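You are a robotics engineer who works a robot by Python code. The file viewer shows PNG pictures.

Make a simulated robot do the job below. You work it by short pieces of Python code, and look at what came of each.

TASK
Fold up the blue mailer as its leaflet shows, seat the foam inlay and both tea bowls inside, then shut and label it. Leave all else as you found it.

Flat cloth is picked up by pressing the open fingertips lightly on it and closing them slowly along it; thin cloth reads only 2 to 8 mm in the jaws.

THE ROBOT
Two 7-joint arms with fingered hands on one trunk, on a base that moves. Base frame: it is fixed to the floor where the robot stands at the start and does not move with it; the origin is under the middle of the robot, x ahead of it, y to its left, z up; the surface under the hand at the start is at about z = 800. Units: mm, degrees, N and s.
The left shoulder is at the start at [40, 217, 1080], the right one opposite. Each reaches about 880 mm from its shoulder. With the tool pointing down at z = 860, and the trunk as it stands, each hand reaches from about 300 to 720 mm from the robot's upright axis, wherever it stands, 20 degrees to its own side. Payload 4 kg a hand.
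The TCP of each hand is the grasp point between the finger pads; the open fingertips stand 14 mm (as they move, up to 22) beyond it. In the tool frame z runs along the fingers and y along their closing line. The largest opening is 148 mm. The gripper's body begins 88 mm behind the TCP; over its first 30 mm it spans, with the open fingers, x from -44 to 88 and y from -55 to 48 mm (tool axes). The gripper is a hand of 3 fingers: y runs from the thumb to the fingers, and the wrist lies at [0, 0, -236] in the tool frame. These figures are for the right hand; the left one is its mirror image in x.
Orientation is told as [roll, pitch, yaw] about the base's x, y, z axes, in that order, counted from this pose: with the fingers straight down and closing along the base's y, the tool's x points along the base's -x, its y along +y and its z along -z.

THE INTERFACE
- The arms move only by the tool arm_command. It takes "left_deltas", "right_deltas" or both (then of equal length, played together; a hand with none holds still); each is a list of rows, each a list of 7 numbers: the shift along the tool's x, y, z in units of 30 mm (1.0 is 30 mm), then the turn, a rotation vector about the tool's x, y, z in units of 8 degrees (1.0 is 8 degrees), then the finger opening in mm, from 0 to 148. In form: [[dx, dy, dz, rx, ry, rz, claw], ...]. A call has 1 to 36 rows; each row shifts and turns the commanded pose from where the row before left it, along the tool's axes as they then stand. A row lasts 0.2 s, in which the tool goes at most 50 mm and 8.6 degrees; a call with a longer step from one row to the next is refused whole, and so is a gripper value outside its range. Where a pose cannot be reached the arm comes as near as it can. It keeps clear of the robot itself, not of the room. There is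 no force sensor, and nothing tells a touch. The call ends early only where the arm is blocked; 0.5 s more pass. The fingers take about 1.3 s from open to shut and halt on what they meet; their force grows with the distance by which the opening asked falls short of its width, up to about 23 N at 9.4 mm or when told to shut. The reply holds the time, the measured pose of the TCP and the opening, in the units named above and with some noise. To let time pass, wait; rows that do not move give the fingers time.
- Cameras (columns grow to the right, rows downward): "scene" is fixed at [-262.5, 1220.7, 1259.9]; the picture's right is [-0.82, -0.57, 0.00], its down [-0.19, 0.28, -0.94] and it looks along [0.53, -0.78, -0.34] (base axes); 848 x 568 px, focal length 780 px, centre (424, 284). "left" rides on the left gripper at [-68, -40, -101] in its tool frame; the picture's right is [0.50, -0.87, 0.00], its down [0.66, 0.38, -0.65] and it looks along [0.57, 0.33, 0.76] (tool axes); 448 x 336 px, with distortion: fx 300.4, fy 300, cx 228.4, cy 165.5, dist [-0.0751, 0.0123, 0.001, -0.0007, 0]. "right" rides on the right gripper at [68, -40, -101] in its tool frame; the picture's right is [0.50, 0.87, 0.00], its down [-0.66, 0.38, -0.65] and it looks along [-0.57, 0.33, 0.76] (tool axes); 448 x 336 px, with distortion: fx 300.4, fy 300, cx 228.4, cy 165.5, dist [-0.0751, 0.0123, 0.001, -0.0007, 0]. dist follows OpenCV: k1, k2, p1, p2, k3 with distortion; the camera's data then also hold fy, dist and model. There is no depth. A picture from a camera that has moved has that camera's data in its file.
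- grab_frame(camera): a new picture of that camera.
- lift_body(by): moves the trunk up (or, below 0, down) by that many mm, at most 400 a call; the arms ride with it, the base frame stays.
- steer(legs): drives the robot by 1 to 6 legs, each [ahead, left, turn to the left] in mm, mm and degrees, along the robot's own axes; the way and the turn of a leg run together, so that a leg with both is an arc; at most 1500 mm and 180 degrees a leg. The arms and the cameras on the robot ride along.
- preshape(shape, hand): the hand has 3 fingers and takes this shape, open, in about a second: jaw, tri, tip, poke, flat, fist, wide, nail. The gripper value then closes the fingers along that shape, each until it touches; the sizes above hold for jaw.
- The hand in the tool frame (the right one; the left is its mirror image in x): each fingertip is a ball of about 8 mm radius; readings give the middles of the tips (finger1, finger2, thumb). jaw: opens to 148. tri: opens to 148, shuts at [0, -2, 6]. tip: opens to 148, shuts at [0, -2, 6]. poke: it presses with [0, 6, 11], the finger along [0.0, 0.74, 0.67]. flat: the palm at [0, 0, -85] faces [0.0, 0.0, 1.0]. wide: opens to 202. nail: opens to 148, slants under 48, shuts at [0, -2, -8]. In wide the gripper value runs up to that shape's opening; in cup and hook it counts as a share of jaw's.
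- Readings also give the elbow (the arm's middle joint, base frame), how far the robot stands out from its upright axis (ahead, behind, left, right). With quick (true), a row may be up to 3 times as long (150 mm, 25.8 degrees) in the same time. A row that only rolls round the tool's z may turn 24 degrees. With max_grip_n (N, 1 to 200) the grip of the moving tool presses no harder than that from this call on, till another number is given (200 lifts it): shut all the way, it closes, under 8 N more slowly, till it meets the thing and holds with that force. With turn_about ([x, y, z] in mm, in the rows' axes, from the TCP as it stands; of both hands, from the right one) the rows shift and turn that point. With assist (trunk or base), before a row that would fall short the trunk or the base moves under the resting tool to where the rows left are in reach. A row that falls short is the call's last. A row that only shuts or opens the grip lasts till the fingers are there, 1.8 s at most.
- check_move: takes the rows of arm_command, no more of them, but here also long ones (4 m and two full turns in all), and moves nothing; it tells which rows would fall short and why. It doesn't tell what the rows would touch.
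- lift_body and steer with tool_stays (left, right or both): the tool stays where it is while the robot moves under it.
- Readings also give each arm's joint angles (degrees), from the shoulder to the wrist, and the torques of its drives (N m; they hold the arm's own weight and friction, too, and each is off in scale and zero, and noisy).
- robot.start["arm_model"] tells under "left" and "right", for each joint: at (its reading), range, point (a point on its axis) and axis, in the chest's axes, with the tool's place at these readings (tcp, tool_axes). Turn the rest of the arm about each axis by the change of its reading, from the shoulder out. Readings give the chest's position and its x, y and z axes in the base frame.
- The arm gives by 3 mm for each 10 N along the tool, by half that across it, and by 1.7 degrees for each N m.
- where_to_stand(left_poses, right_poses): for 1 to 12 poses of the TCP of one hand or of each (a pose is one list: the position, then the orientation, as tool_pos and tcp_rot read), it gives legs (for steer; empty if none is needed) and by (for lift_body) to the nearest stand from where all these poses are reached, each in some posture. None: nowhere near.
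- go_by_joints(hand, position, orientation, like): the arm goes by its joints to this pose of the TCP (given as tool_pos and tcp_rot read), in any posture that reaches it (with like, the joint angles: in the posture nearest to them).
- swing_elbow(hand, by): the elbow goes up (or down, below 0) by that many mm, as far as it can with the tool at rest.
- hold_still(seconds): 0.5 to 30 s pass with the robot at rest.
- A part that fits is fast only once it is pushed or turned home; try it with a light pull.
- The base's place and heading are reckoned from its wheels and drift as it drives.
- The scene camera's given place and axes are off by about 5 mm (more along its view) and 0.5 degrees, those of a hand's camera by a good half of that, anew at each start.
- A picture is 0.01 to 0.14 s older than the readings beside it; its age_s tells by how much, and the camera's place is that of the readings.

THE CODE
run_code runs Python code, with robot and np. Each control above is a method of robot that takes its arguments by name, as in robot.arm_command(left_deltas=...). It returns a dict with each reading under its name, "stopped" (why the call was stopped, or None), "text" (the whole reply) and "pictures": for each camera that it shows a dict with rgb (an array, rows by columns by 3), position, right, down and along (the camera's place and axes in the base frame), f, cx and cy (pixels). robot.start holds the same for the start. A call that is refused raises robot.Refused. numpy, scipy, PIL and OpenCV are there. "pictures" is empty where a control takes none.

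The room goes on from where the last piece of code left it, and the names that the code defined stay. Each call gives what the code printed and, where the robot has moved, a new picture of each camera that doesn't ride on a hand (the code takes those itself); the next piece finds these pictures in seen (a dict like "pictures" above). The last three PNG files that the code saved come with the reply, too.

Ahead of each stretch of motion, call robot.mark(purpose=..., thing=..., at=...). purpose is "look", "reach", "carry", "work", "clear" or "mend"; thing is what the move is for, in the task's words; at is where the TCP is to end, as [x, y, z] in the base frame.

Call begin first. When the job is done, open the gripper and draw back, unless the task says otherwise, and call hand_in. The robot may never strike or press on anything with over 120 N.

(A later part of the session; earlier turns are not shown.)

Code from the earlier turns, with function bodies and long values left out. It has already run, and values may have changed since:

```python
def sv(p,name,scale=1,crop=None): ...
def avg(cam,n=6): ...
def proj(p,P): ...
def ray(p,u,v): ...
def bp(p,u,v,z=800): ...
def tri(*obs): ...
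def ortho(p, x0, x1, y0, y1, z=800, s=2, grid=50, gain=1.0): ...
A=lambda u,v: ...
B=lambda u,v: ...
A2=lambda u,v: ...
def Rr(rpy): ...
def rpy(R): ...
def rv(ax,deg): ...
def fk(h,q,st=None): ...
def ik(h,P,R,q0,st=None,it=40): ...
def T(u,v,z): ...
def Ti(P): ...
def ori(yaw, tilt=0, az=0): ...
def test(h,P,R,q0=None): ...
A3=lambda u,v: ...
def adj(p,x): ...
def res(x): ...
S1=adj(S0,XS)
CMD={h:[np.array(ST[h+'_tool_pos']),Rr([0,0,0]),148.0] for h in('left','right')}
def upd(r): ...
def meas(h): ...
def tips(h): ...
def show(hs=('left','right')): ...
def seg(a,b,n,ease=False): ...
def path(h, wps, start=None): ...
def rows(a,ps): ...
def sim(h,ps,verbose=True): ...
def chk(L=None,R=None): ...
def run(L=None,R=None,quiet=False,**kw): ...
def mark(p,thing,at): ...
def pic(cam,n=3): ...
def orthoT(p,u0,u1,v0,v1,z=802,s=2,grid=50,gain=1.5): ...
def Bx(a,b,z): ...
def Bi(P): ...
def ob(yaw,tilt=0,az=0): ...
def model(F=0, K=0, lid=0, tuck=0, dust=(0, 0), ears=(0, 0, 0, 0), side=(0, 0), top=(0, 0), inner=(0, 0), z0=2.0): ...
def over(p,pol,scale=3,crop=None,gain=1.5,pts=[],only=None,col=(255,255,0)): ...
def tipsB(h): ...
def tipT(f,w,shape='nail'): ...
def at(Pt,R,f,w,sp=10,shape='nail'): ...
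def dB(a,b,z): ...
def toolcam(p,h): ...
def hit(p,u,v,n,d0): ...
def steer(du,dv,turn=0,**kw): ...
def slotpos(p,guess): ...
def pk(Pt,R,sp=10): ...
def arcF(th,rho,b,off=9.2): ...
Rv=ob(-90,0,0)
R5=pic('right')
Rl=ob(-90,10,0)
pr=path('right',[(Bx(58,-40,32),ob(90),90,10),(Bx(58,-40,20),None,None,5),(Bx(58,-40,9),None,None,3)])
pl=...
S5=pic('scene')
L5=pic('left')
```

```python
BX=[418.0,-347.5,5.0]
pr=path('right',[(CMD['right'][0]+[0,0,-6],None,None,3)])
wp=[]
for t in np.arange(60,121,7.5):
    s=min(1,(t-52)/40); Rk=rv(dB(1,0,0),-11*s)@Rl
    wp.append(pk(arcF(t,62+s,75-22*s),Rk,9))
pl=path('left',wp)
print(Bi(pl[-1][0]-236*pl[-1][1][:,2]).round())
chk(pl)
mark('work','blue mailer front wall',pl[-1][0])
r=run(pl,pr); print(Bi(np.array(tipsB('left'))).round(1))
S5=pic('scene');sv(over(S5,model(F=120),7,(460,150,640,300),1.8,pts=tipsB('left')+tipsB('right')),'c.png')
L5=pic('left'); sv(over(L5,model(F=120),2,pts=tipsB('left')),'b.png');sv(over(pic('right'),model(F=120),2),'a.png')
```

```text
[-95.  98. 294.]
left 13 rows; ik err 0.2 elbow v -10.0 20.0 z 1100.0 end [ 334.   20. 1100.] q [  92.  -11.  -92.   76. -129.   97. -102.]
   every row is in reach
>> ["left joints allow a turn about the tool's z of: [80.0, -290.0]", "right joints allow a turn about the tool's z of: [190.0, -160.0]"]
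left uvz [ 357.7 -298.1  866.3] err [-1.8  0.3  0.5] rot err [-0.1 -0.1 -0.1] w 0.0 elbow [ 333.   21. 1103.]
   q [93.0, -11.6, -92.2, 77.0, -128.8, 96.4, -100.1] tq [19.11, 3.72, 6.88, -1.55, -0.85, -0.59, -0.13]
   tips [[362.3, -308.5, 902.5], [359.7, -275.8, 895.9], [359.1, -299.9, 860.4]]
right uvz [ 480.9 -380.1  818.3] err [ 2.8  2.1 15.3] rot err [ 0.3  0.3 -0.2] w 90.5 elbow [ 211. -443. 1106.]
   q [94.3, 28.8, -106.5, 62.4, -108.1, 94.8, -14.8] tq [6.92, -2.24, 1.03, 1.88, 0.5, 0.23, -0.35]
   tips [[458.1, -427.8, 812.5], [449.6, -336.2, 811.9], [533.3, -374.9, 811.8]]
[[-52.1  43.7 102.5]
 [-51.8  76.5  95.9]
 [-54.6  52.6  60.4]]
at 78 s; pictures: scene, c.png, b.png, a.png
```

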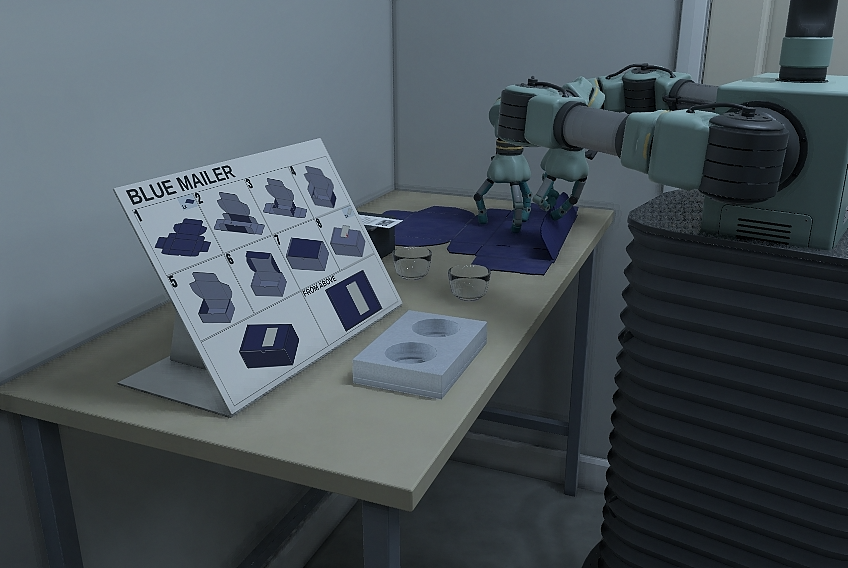

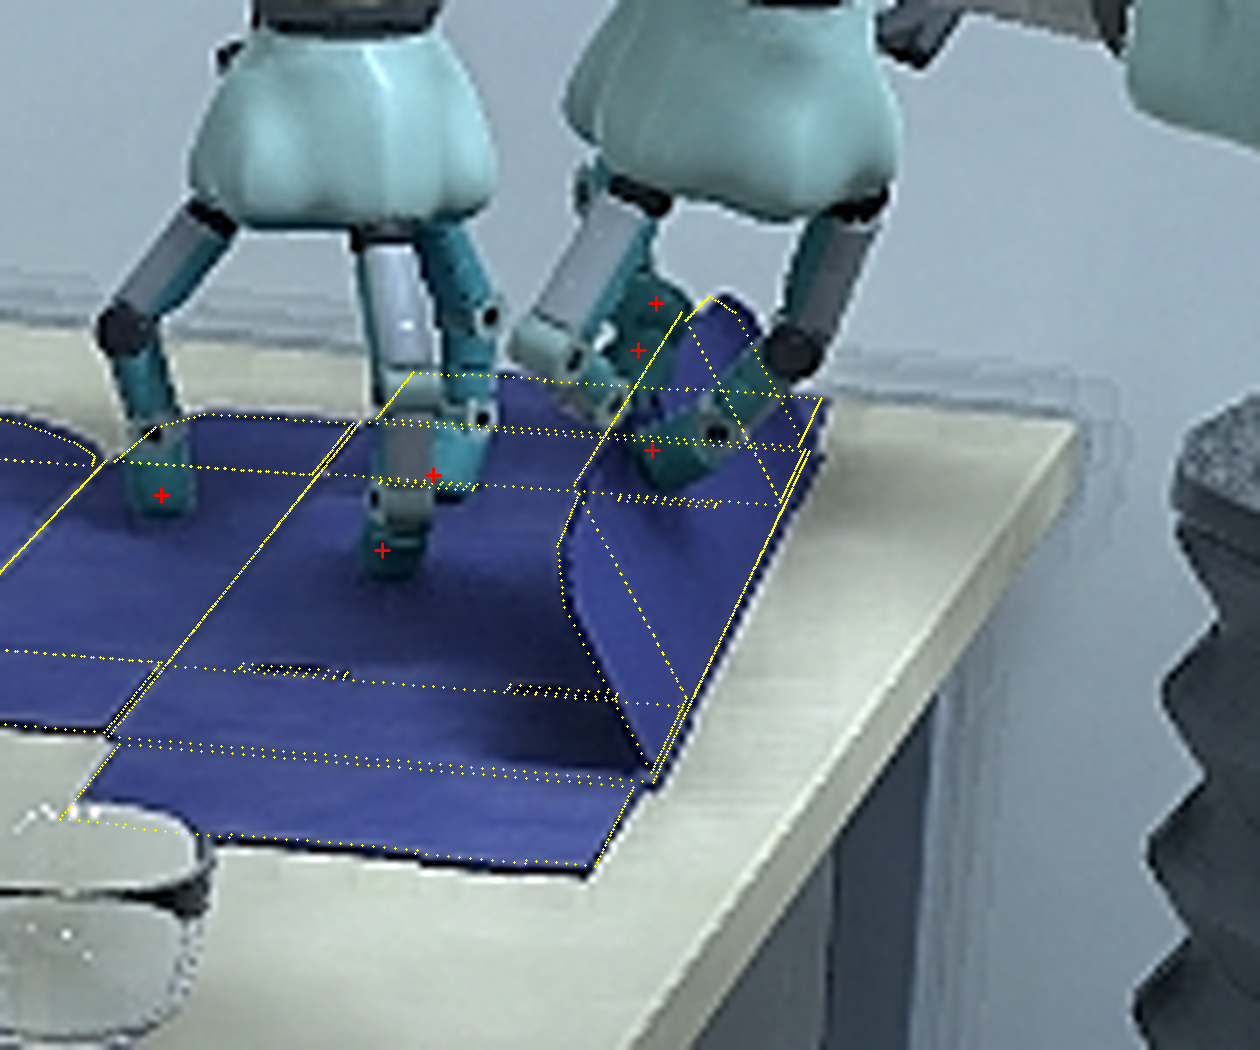

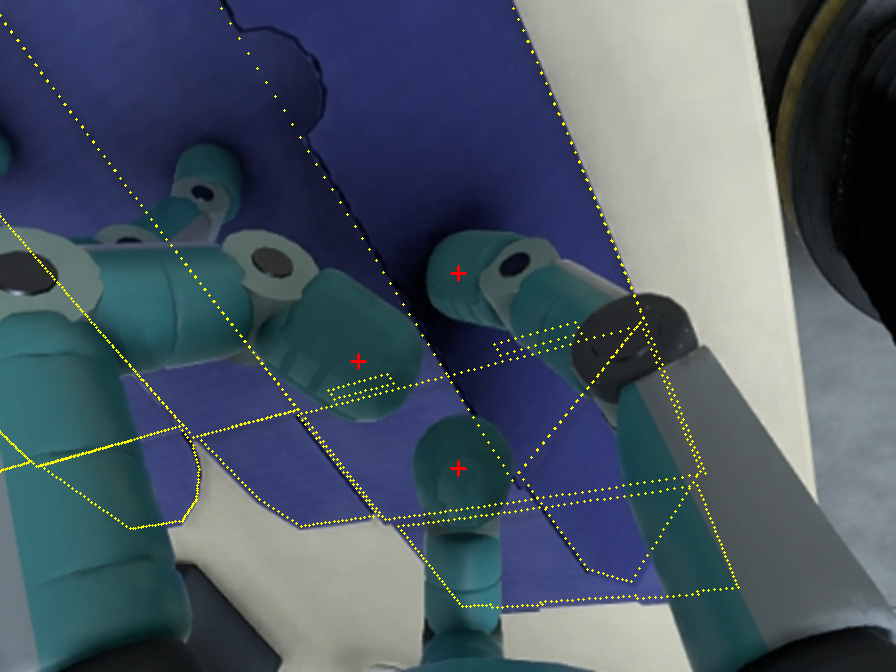

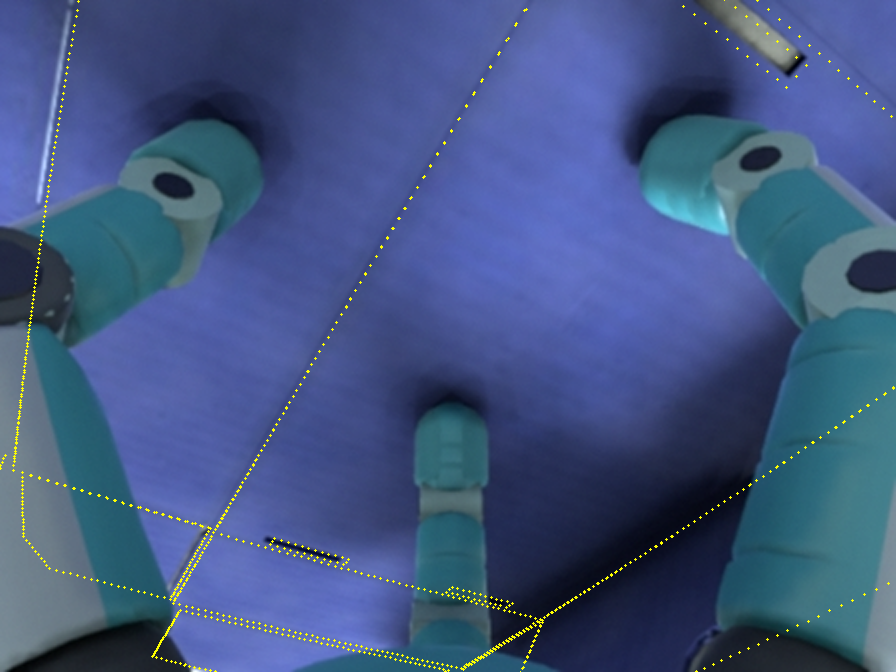

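```python
pl=path('left',[pk(arcF(t,63,53),Rk,10) for t in(111,102,93,84,76)])
mark('clear','blue mailer front wall',pl[-1][0])
r=run(pl); print(Bi(np.array(tipsB('left'))).round(1))
S5=pic('scene');sv(over(S5,model(F=90),7,(460,150,640,300),1.8,pts=tipsB('left')+tipsB('right')),'c.png')
L5=pic('left'); sv(over(L5,model(F=90),2,pts=tipsB('left')),'b.png')
```

```text
>> ["left joints allow a turn about the tool's z of: [90.0, -280.0]"]
left uvz [ 311.9 -301.   865.2] err [-0.1  1.5 -0.3] rot err [-0.1 -0.4 -0. ] w 0.0 elbow [ 329.   12. 1104.]
   q [93.6, -13.4, -91.9, 83.8, -130.8, 98.9, -92.6] tq [17.01, 1.2, 7.5, -0.45, -0.17, -0.17, -0.05]
   tips [[316.3, -311.3, 901.4], [313.7, -278.7, 894.9], [313.3, -302.7, 859.3]]
[[ -98.2   44.9  101.4]
 [ -97.9   77.6   94.9]
 [-100.4   53.7   59.3]]
at 79 s; pictures: scene, c.png, b.png
```

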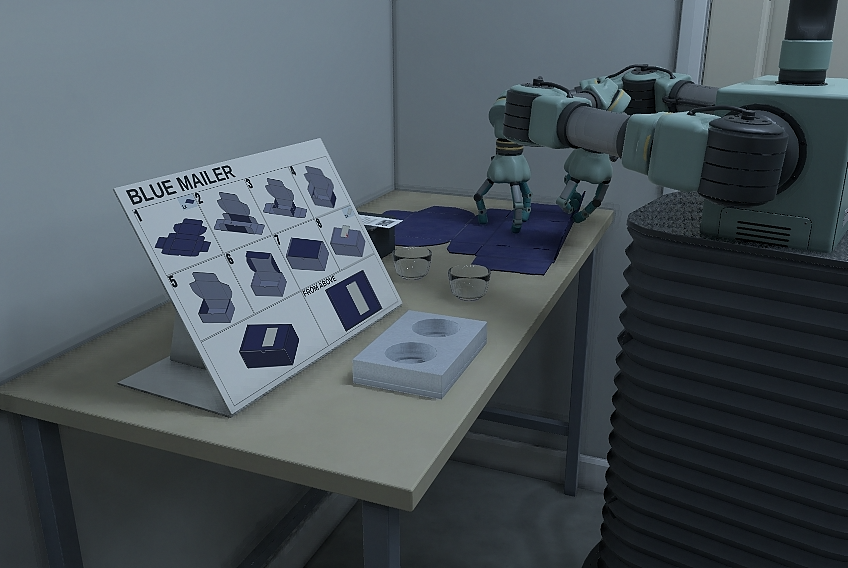

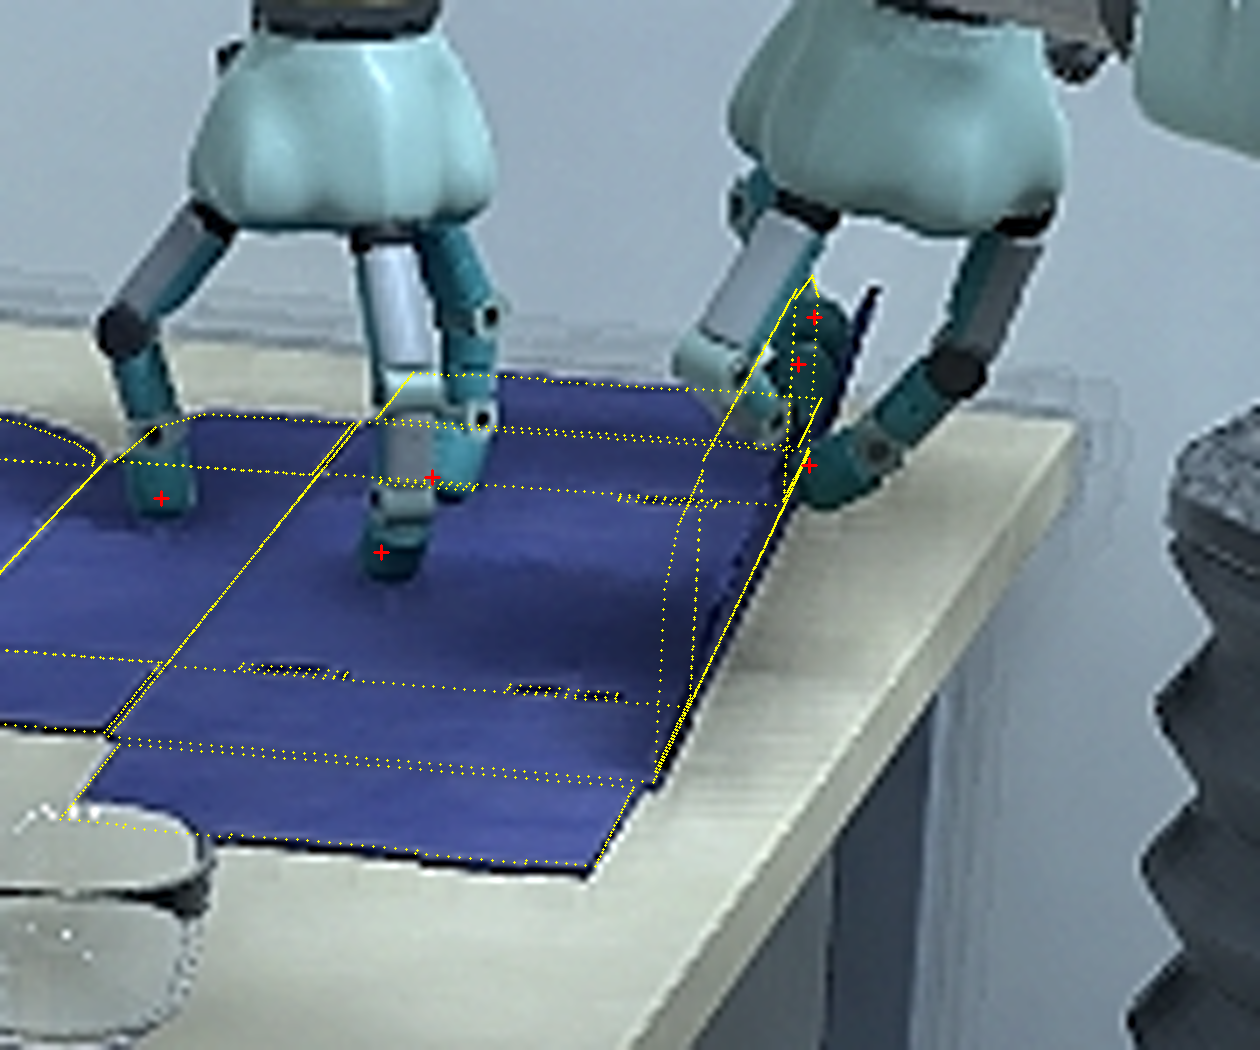

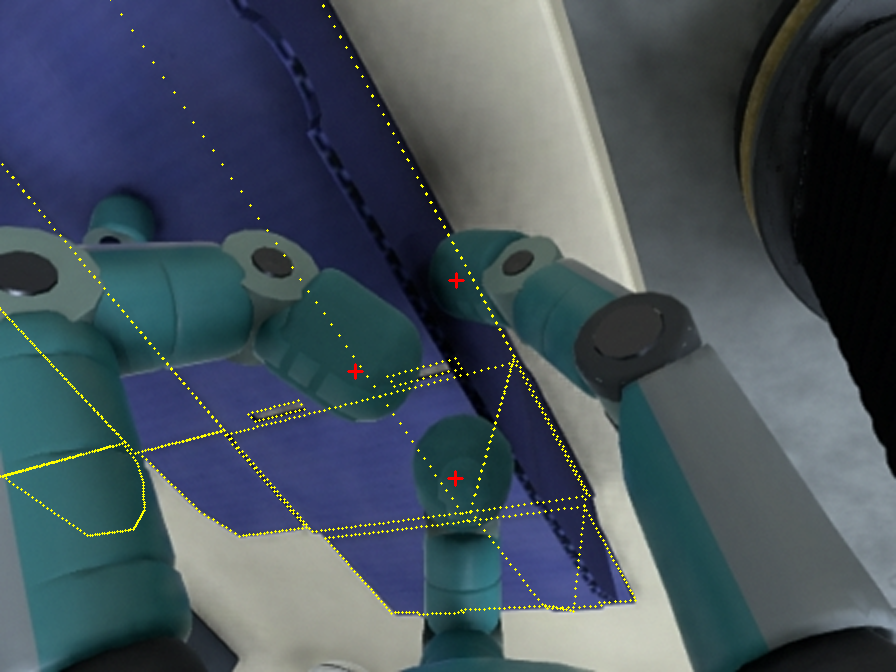

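```python
pl=path('left',[pk(arcF(t,63,53),Rk,10) for t in(67,58,50)])
mark('clear','blue mailer front wall',pl[-1][0])
r=run(pl); print(Bi(np.array(tipsB('left'))).round(1))
def multi(p,fn,vals,**kw):
    pol={}
    for i,v in enumerate(vals):
        for k,g in fn(v).items(): pol[k+'_%d'%i]=g
    return over(p,pol,**kw)
S5=pic('scene');sv(multi(S5,lambda v:model(F=v),[50,70],scale=10,crop=(510,170,630,290),gain=1.8,only=('front','earF')),'c.png')
L5=pic('left'); sv(multi(L5,lambda v:model(F=v),[50,60,70],scale=3,only=('front','earF')),'b.png')
```

```text
>> ["left joints allow a turn about the tool's z of: [90.0, -280.0]"]
left uvz [ 289.3 -303.9  847.7] err [ 0.5  0.7 -1.3] rot err [-0.1 -0.4 -0. ] w 0.0 elbow [ 325.    5. 1095.]
   q [92.1, -14.9, -93.2, 86.0, -132.5, 98.5, -88.5] tq [16.2, 0.54, 7.5, 0.31, -0.08, -0.36, -0.04]
   tips [[293.6, -314.2, 883.9], [291.1, -281.6, 877.4], [289.7, -305.1, 843.7]]
[[-121.    44.    83.9]
 [-120.7   76.7   77.4]
 [-124.1   53.4   43.7]]
at 80 s; pictures: scene, c.png, b.png
```

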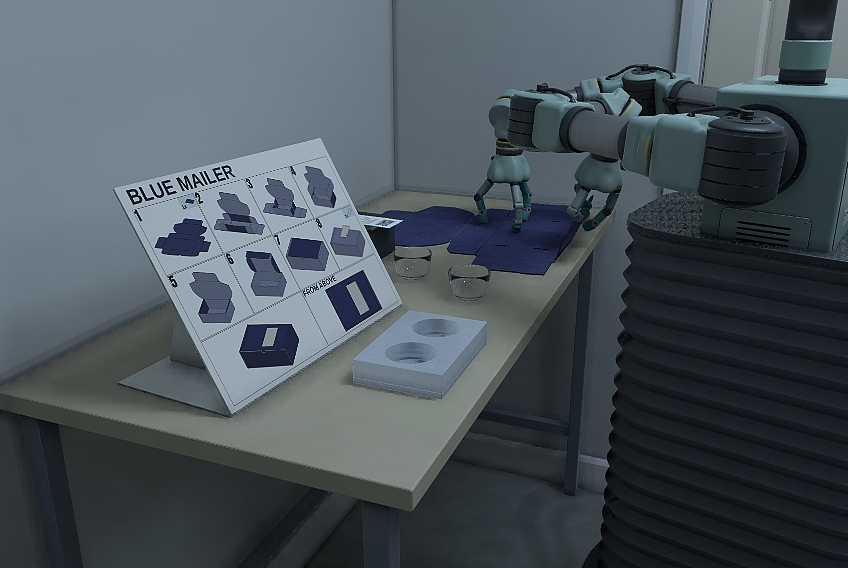

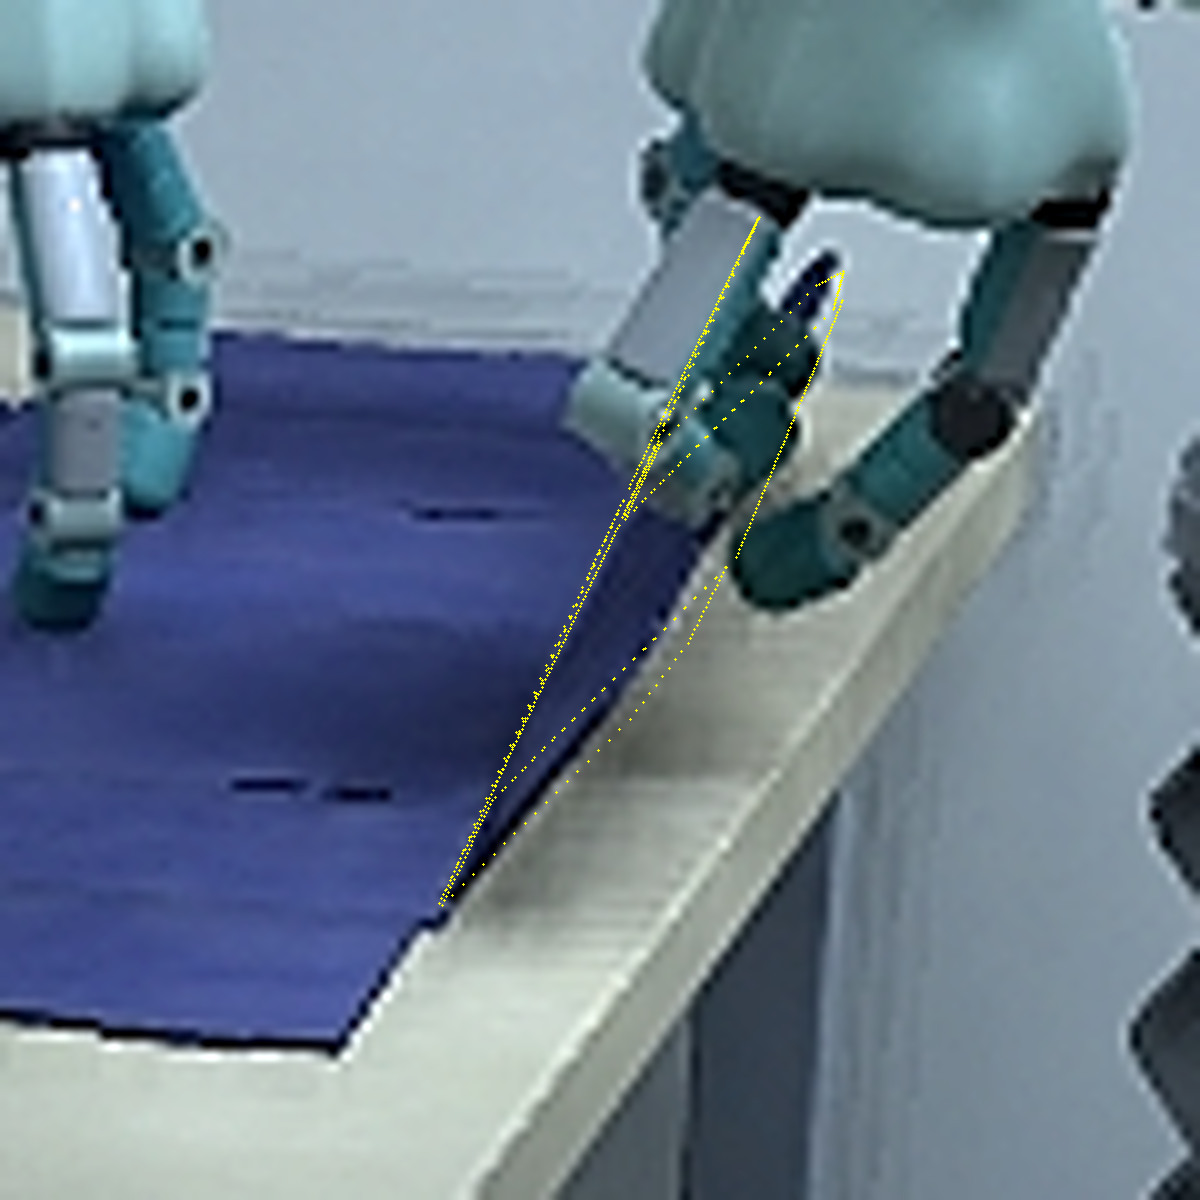

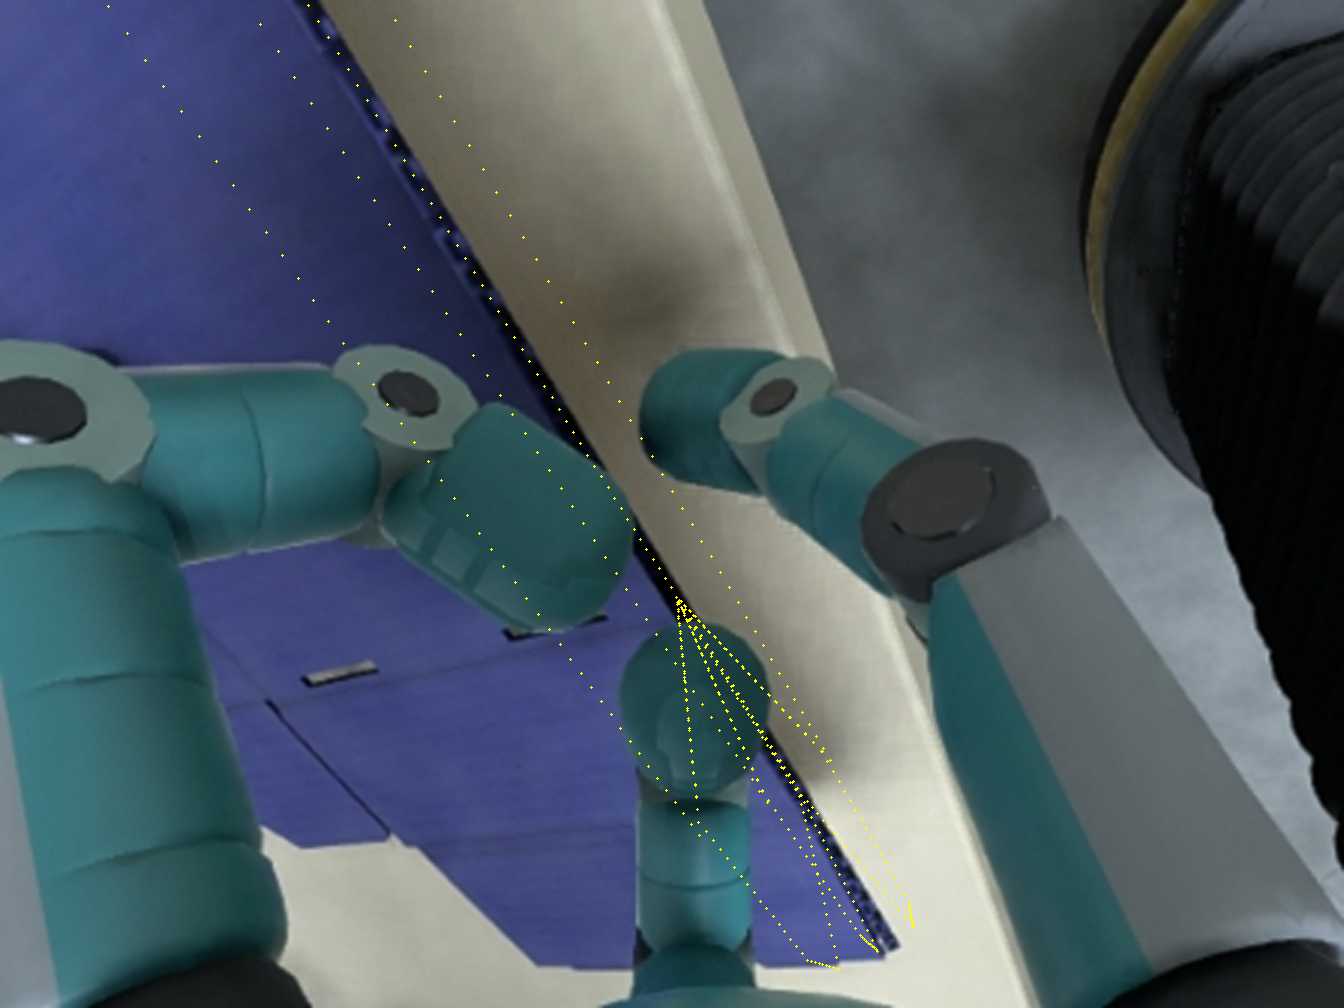

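```python
wp=[pk(arcF(t,62,53+max(0,(t-115))*0.45),Rk,13) for t in (60,71,82,93,104,115,124,133,141,147,153)]
pl=path('left',wp)
mark('work','blue mailer front wall',pl[-1][0])
r=run(pl); print(Bi(np.array(tipsB('left'))).round(1))
S5=pic('scene');sv(multi(S5,lambda v:model(F=v),[150],scale=8,crop=(480,160,630,290),gain=1.8,only=('front','earF','base')),'c.png')
L5=pic('left'); sv(multi(L5,lambda v:model(F=v),[150],scale=2,only=('front','earF','base')),'b.png')
```

```text
>> ["left joints allow a turn about the tool's z of: [70.0, -290.0]"]
left uvz [ 379.1 -283.4  852.7] err [-6.4 -4.5  9.7] rot err [-0.7 -0.3 -0.6] w 0.0 elbow [ 347.   42. 1090.]
   q [91.0, -8.4, -92.5, 77.2, -129.6, 94.4, -102.3] tq [13.07, 9.12, 0.19, -3.52, -1.24, 1.23, -0.11]
   tips [[383.4, -293.5, 889.0], [381.2, -260.8, 882.1], [383.2, -284.2, 848.8]]
[[-29.7  56.9  89. ]
 [-29.2  89.5  82.1]
 [-29.1  66.1  48.8]]
at 83 s; pictures: scene, c.png, b.png
```

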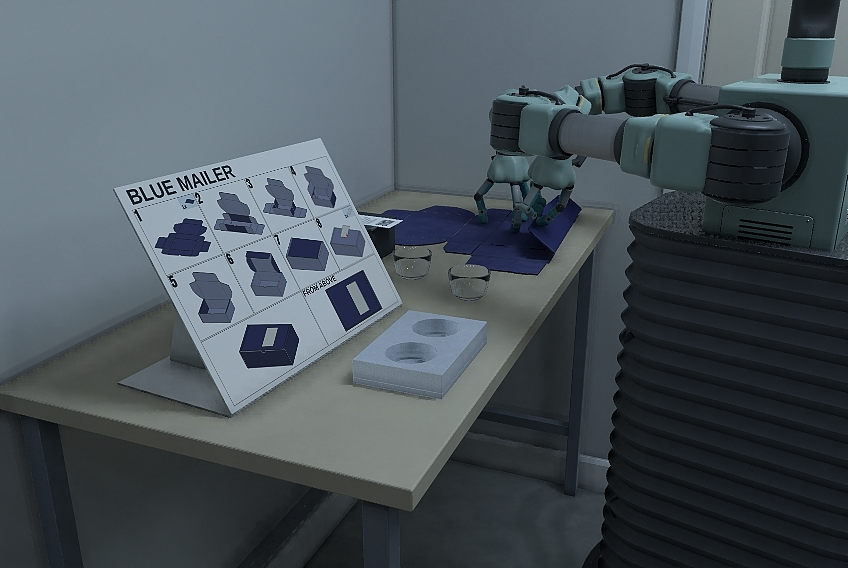

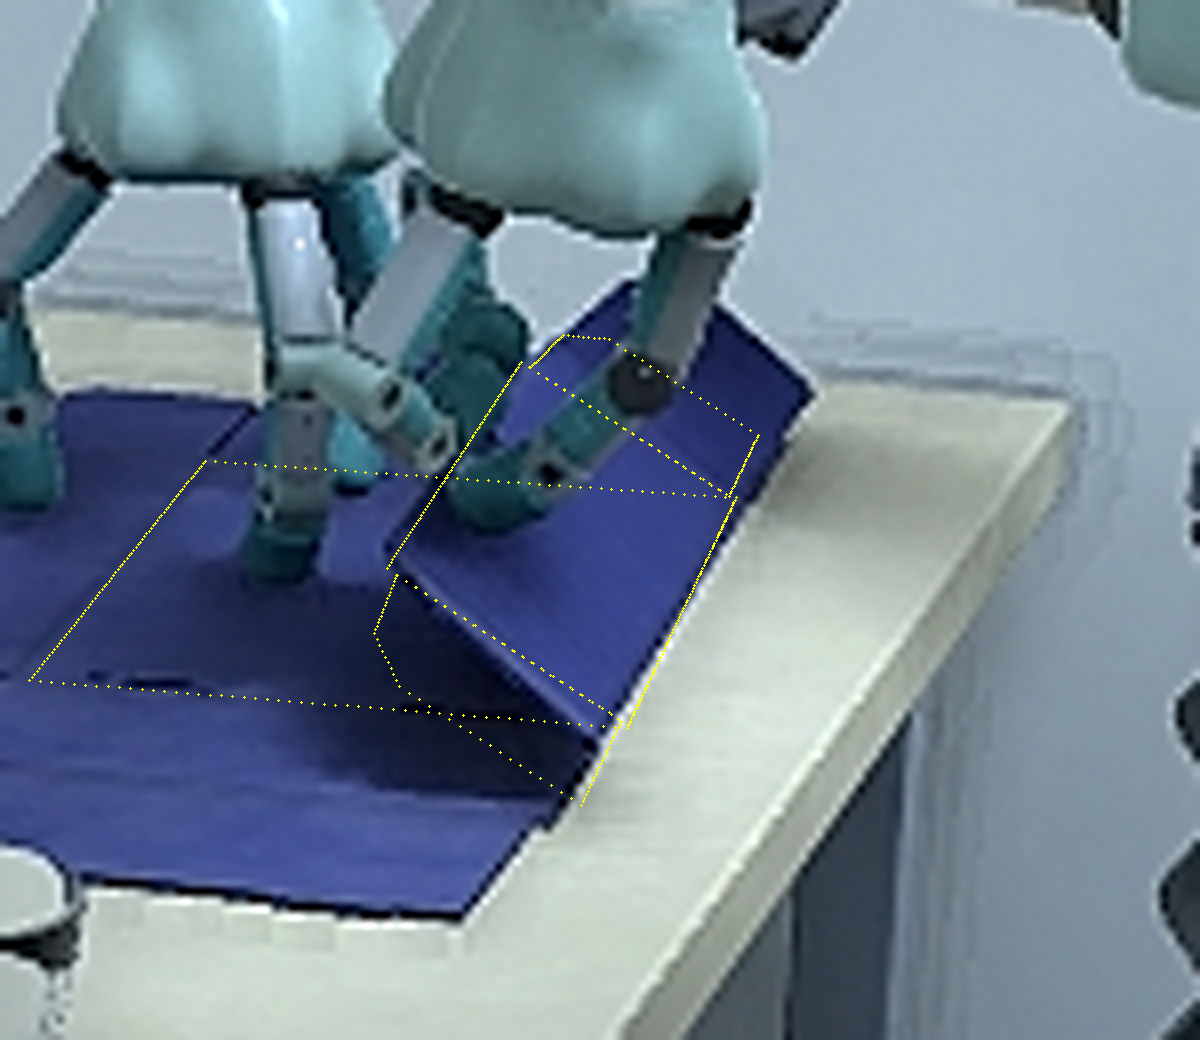

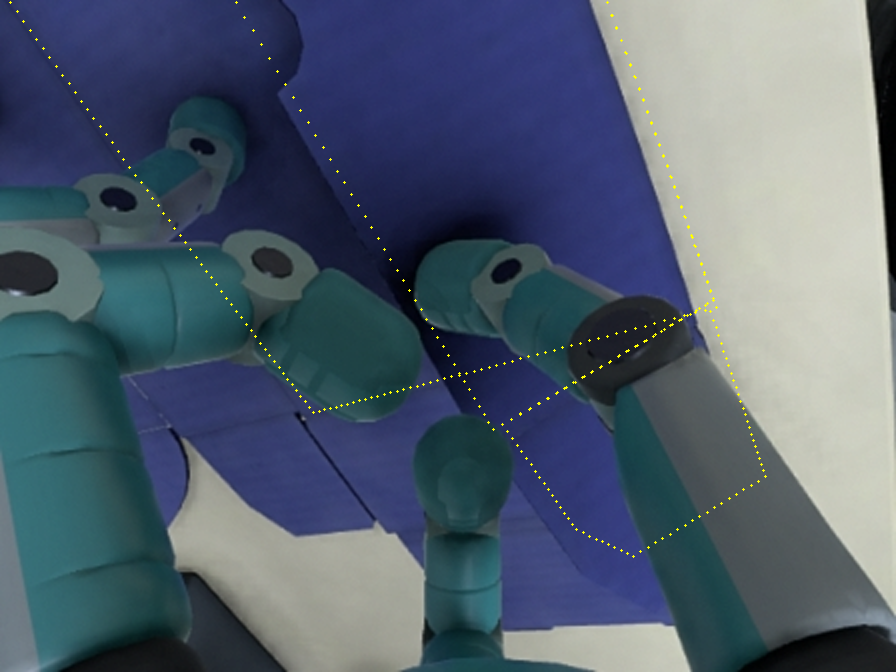

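```python
BX=[420.5,-346.5,2.6]
pl=path('left',[pk(arcF(t,63,68),Rk,13) for t in (140,128,116,104,92,80,68)])
mark('clear','blue mailer front wall',pl[-1][0])
r=run(pl); print(Bi(np.array(tipsB('left'))).round(1))
S5=pic('scene');sv(multi(S5,lambda v:model(F=v),[70,90],scale=8,crop=(480,160,630,290),gain=1.8,only=('front','earF','base')),'c.png')
L5=pic('left'); sv(multi(L5,lambda v:model(F=v),[70,80,90],scale=3,only=('front','base','slot')),'b.png')
```

```text
>> ["left joints allow a turn about the tool's z of: [90.0, -280.0]"]
left uvz [ 308.6 -284.2  861.3] err [ 0.7 -1.7 -0.3] rot err [-0.1 -0.3  0. ] w 0.0 elbow [ 337.   28. 1101.]
   q [92.6, -10.8, -91.8, 88.7, -132.6, 99.8, -90.7] tq [17.27, 0.67, 7.9, 0.68, -0.05, -0.22, -0.06]
   tips [[313.0, -294.6, 897.5], [310.4, -261.9, 890.9], [310.1, -285.4, 855.1]]
[[-105.    56.8   97.5]
 [-106.1   89.5   90.9]
 [-107.5   66.1   55.1]]
at 86 s; pictures: scene, c.png, b.png
```

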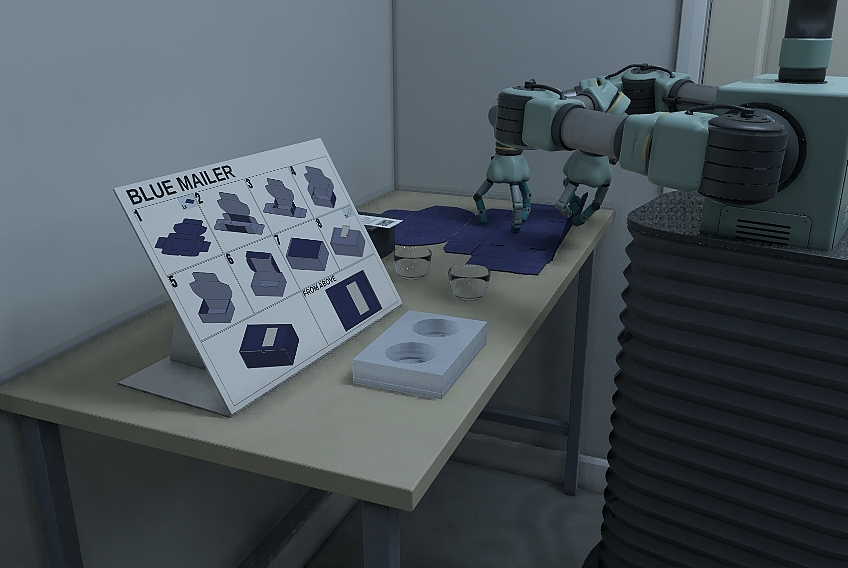

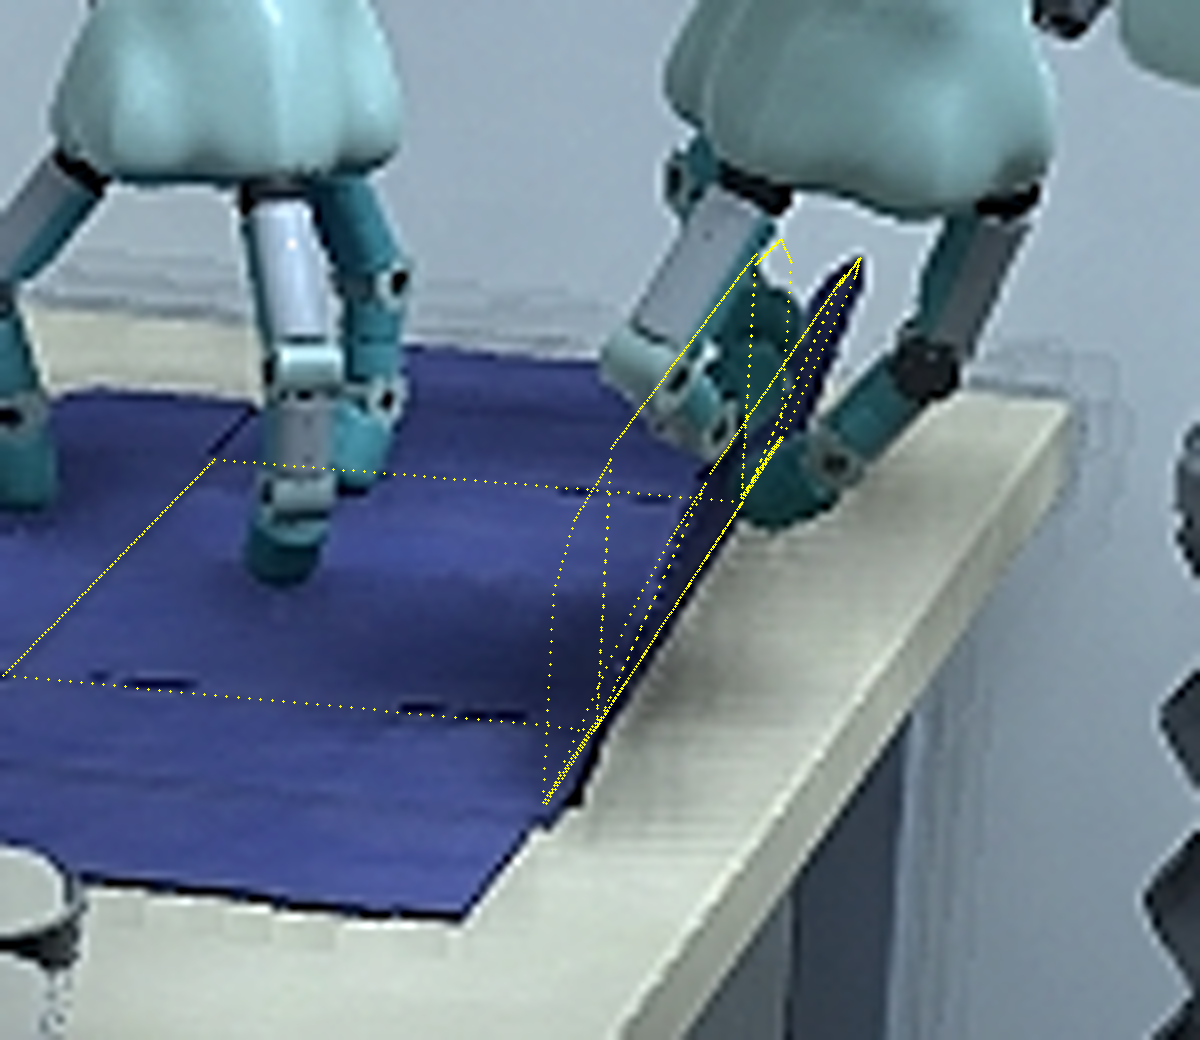

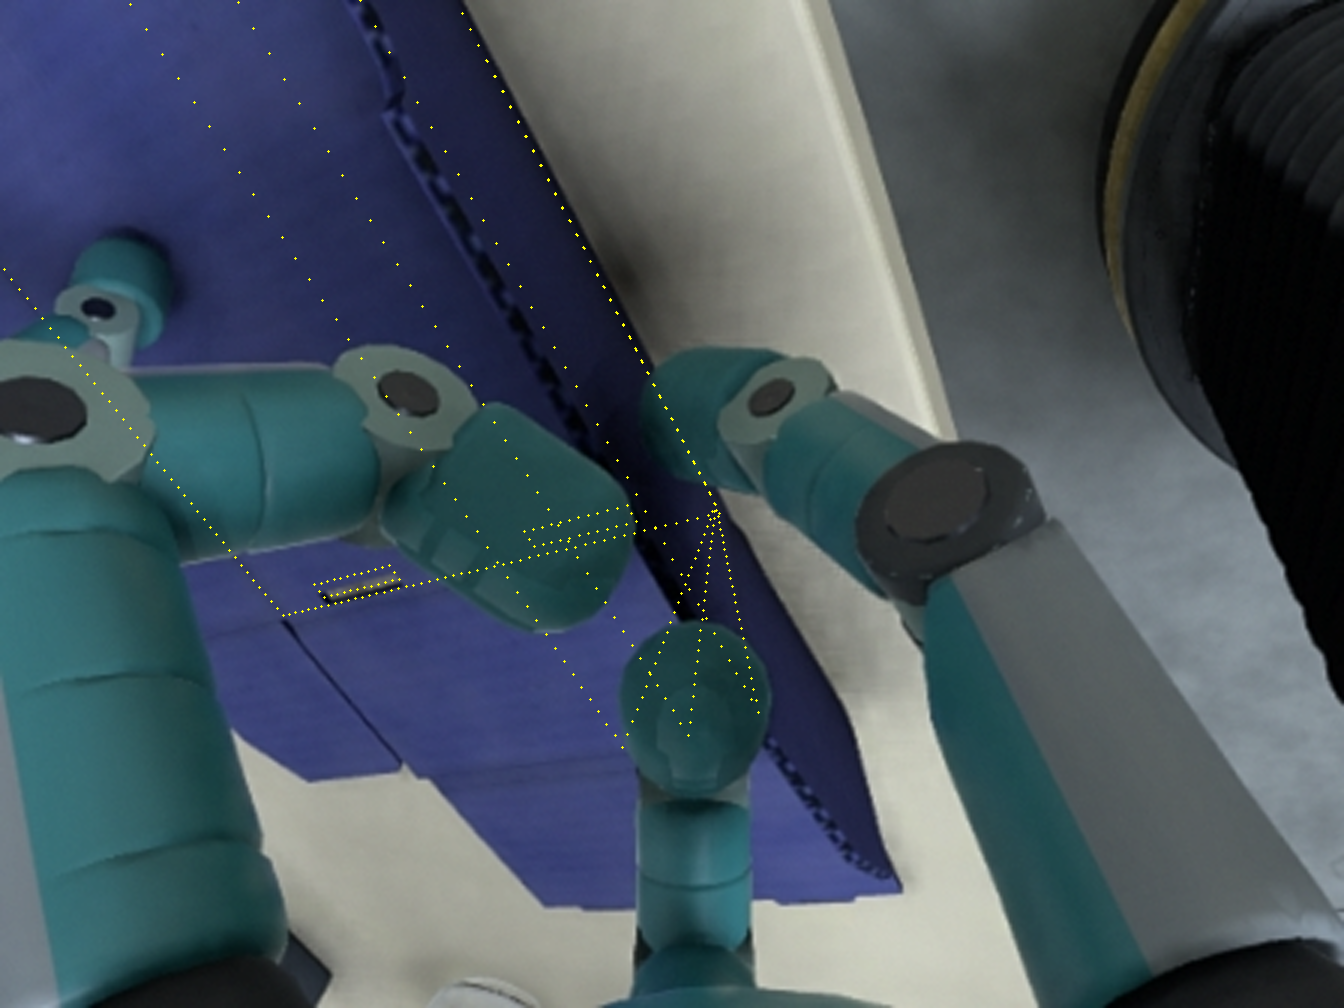

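```python
BX=[420.0,-346.0,3.0]
pl=path('left',[pk(Bx(-128,75,80),Rk,16),(T(295,-150,915),ori(-20,4,-60),0,30),(T(305,-40,900),ori(60),0,30)])
pr=path('right',[(Bx(56,-40,40),None,None,12),(Bx(10,-40,95),ob(90),70,25),(Bx(-91,-38,104),ob(90),56,25),(Bx(-92,-38,84),ob(90),56,12)])
chk(pl,pr)
mark('reach','blue mailer front wall',pr[-1][0])
r=run(pl,pr)
S5=pic('scene');sv(over(S5,model(F=73),5,(380,130,660,300),1.8,pts=tipsB('right')),'c.png')
R5=pic('right'); sv(over(R5,model(F=73),3,pts=tipsB('right')),'a.png')
L5=pic('left'); sv(over(L5,model(F=73),2),'b.png')
for n,(ul,ur,vr,vb) in {'b2':(676,936,243,425),'b1':(346,582,131,300)}.items():
    c=bp(S1,*A3((ul+ur)/2,vb-22),800); print(n,Ti(c).round(), 'dia',(ur-ul)/6/780*((c-S1['position'])@S1['along']))
```

```text
left 23 rows; ik err 0.3 elbow v 26.0 210.0 z 1036.0 end [ 379.  210. 1036.] q [  80.   19.  -68.  120. -146.  144.   26.]
   every row is in reach
right 14 rows; ik err 0.1 elbow v -537.0 -443.0 z 1098.0 end [  95. -537. 1147.] q [ 106.   51. -107.  105. -112.  101.    4.]
   every row is in reach
>> ["left joints allow a turn about the tool's z of: [220.0, -160.0]", "right joints allow a turn about the tool's z of: [200.0, -180.0]"]
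left uvz [305.9 -40.1 899.3] err [ 0.9 -0.1 -0.7] rot err [-0.   0.1 -0.1] w 0.0 elbow [ 381.  218. 1058.]
   q [83.7, 20.1, -72.7, 121.4, -137.2, 134.3, 33.7] tq [17.55, 0.14, 7.61, 0.67, 0.18, -0.05, -0.17]
   tips [[306.7, -20.3, 931.6], [289.5, -49.0, 931.4], [305.7, -39.9, 892.8]]
right uvz [ 331.8 -388.8  885.8] err [ 1.7 -0.1  1.8] rot err [-0.   0.1 -0.1] w 54.3 elbow [  90. -536. 1150.]
   q [106.3, 52.0, -106.7, 105.9, -112.7, 100.7, 5.0] tq [16.0, -3.11, 7.86, -0.03, 0.07, 0.28, -0.27]
   tips [[315.4, -421.3, 880.2], [312.8, -358.7, 879.3], [368.3, -387.2, 879.8]]
b2 [415.  71. 800.] dia 73.47153589746678
b1 [547.   5. 800.] dia 71.95504998712778
at 92 s; pictures: scene, c.png, a.png, b.png
```

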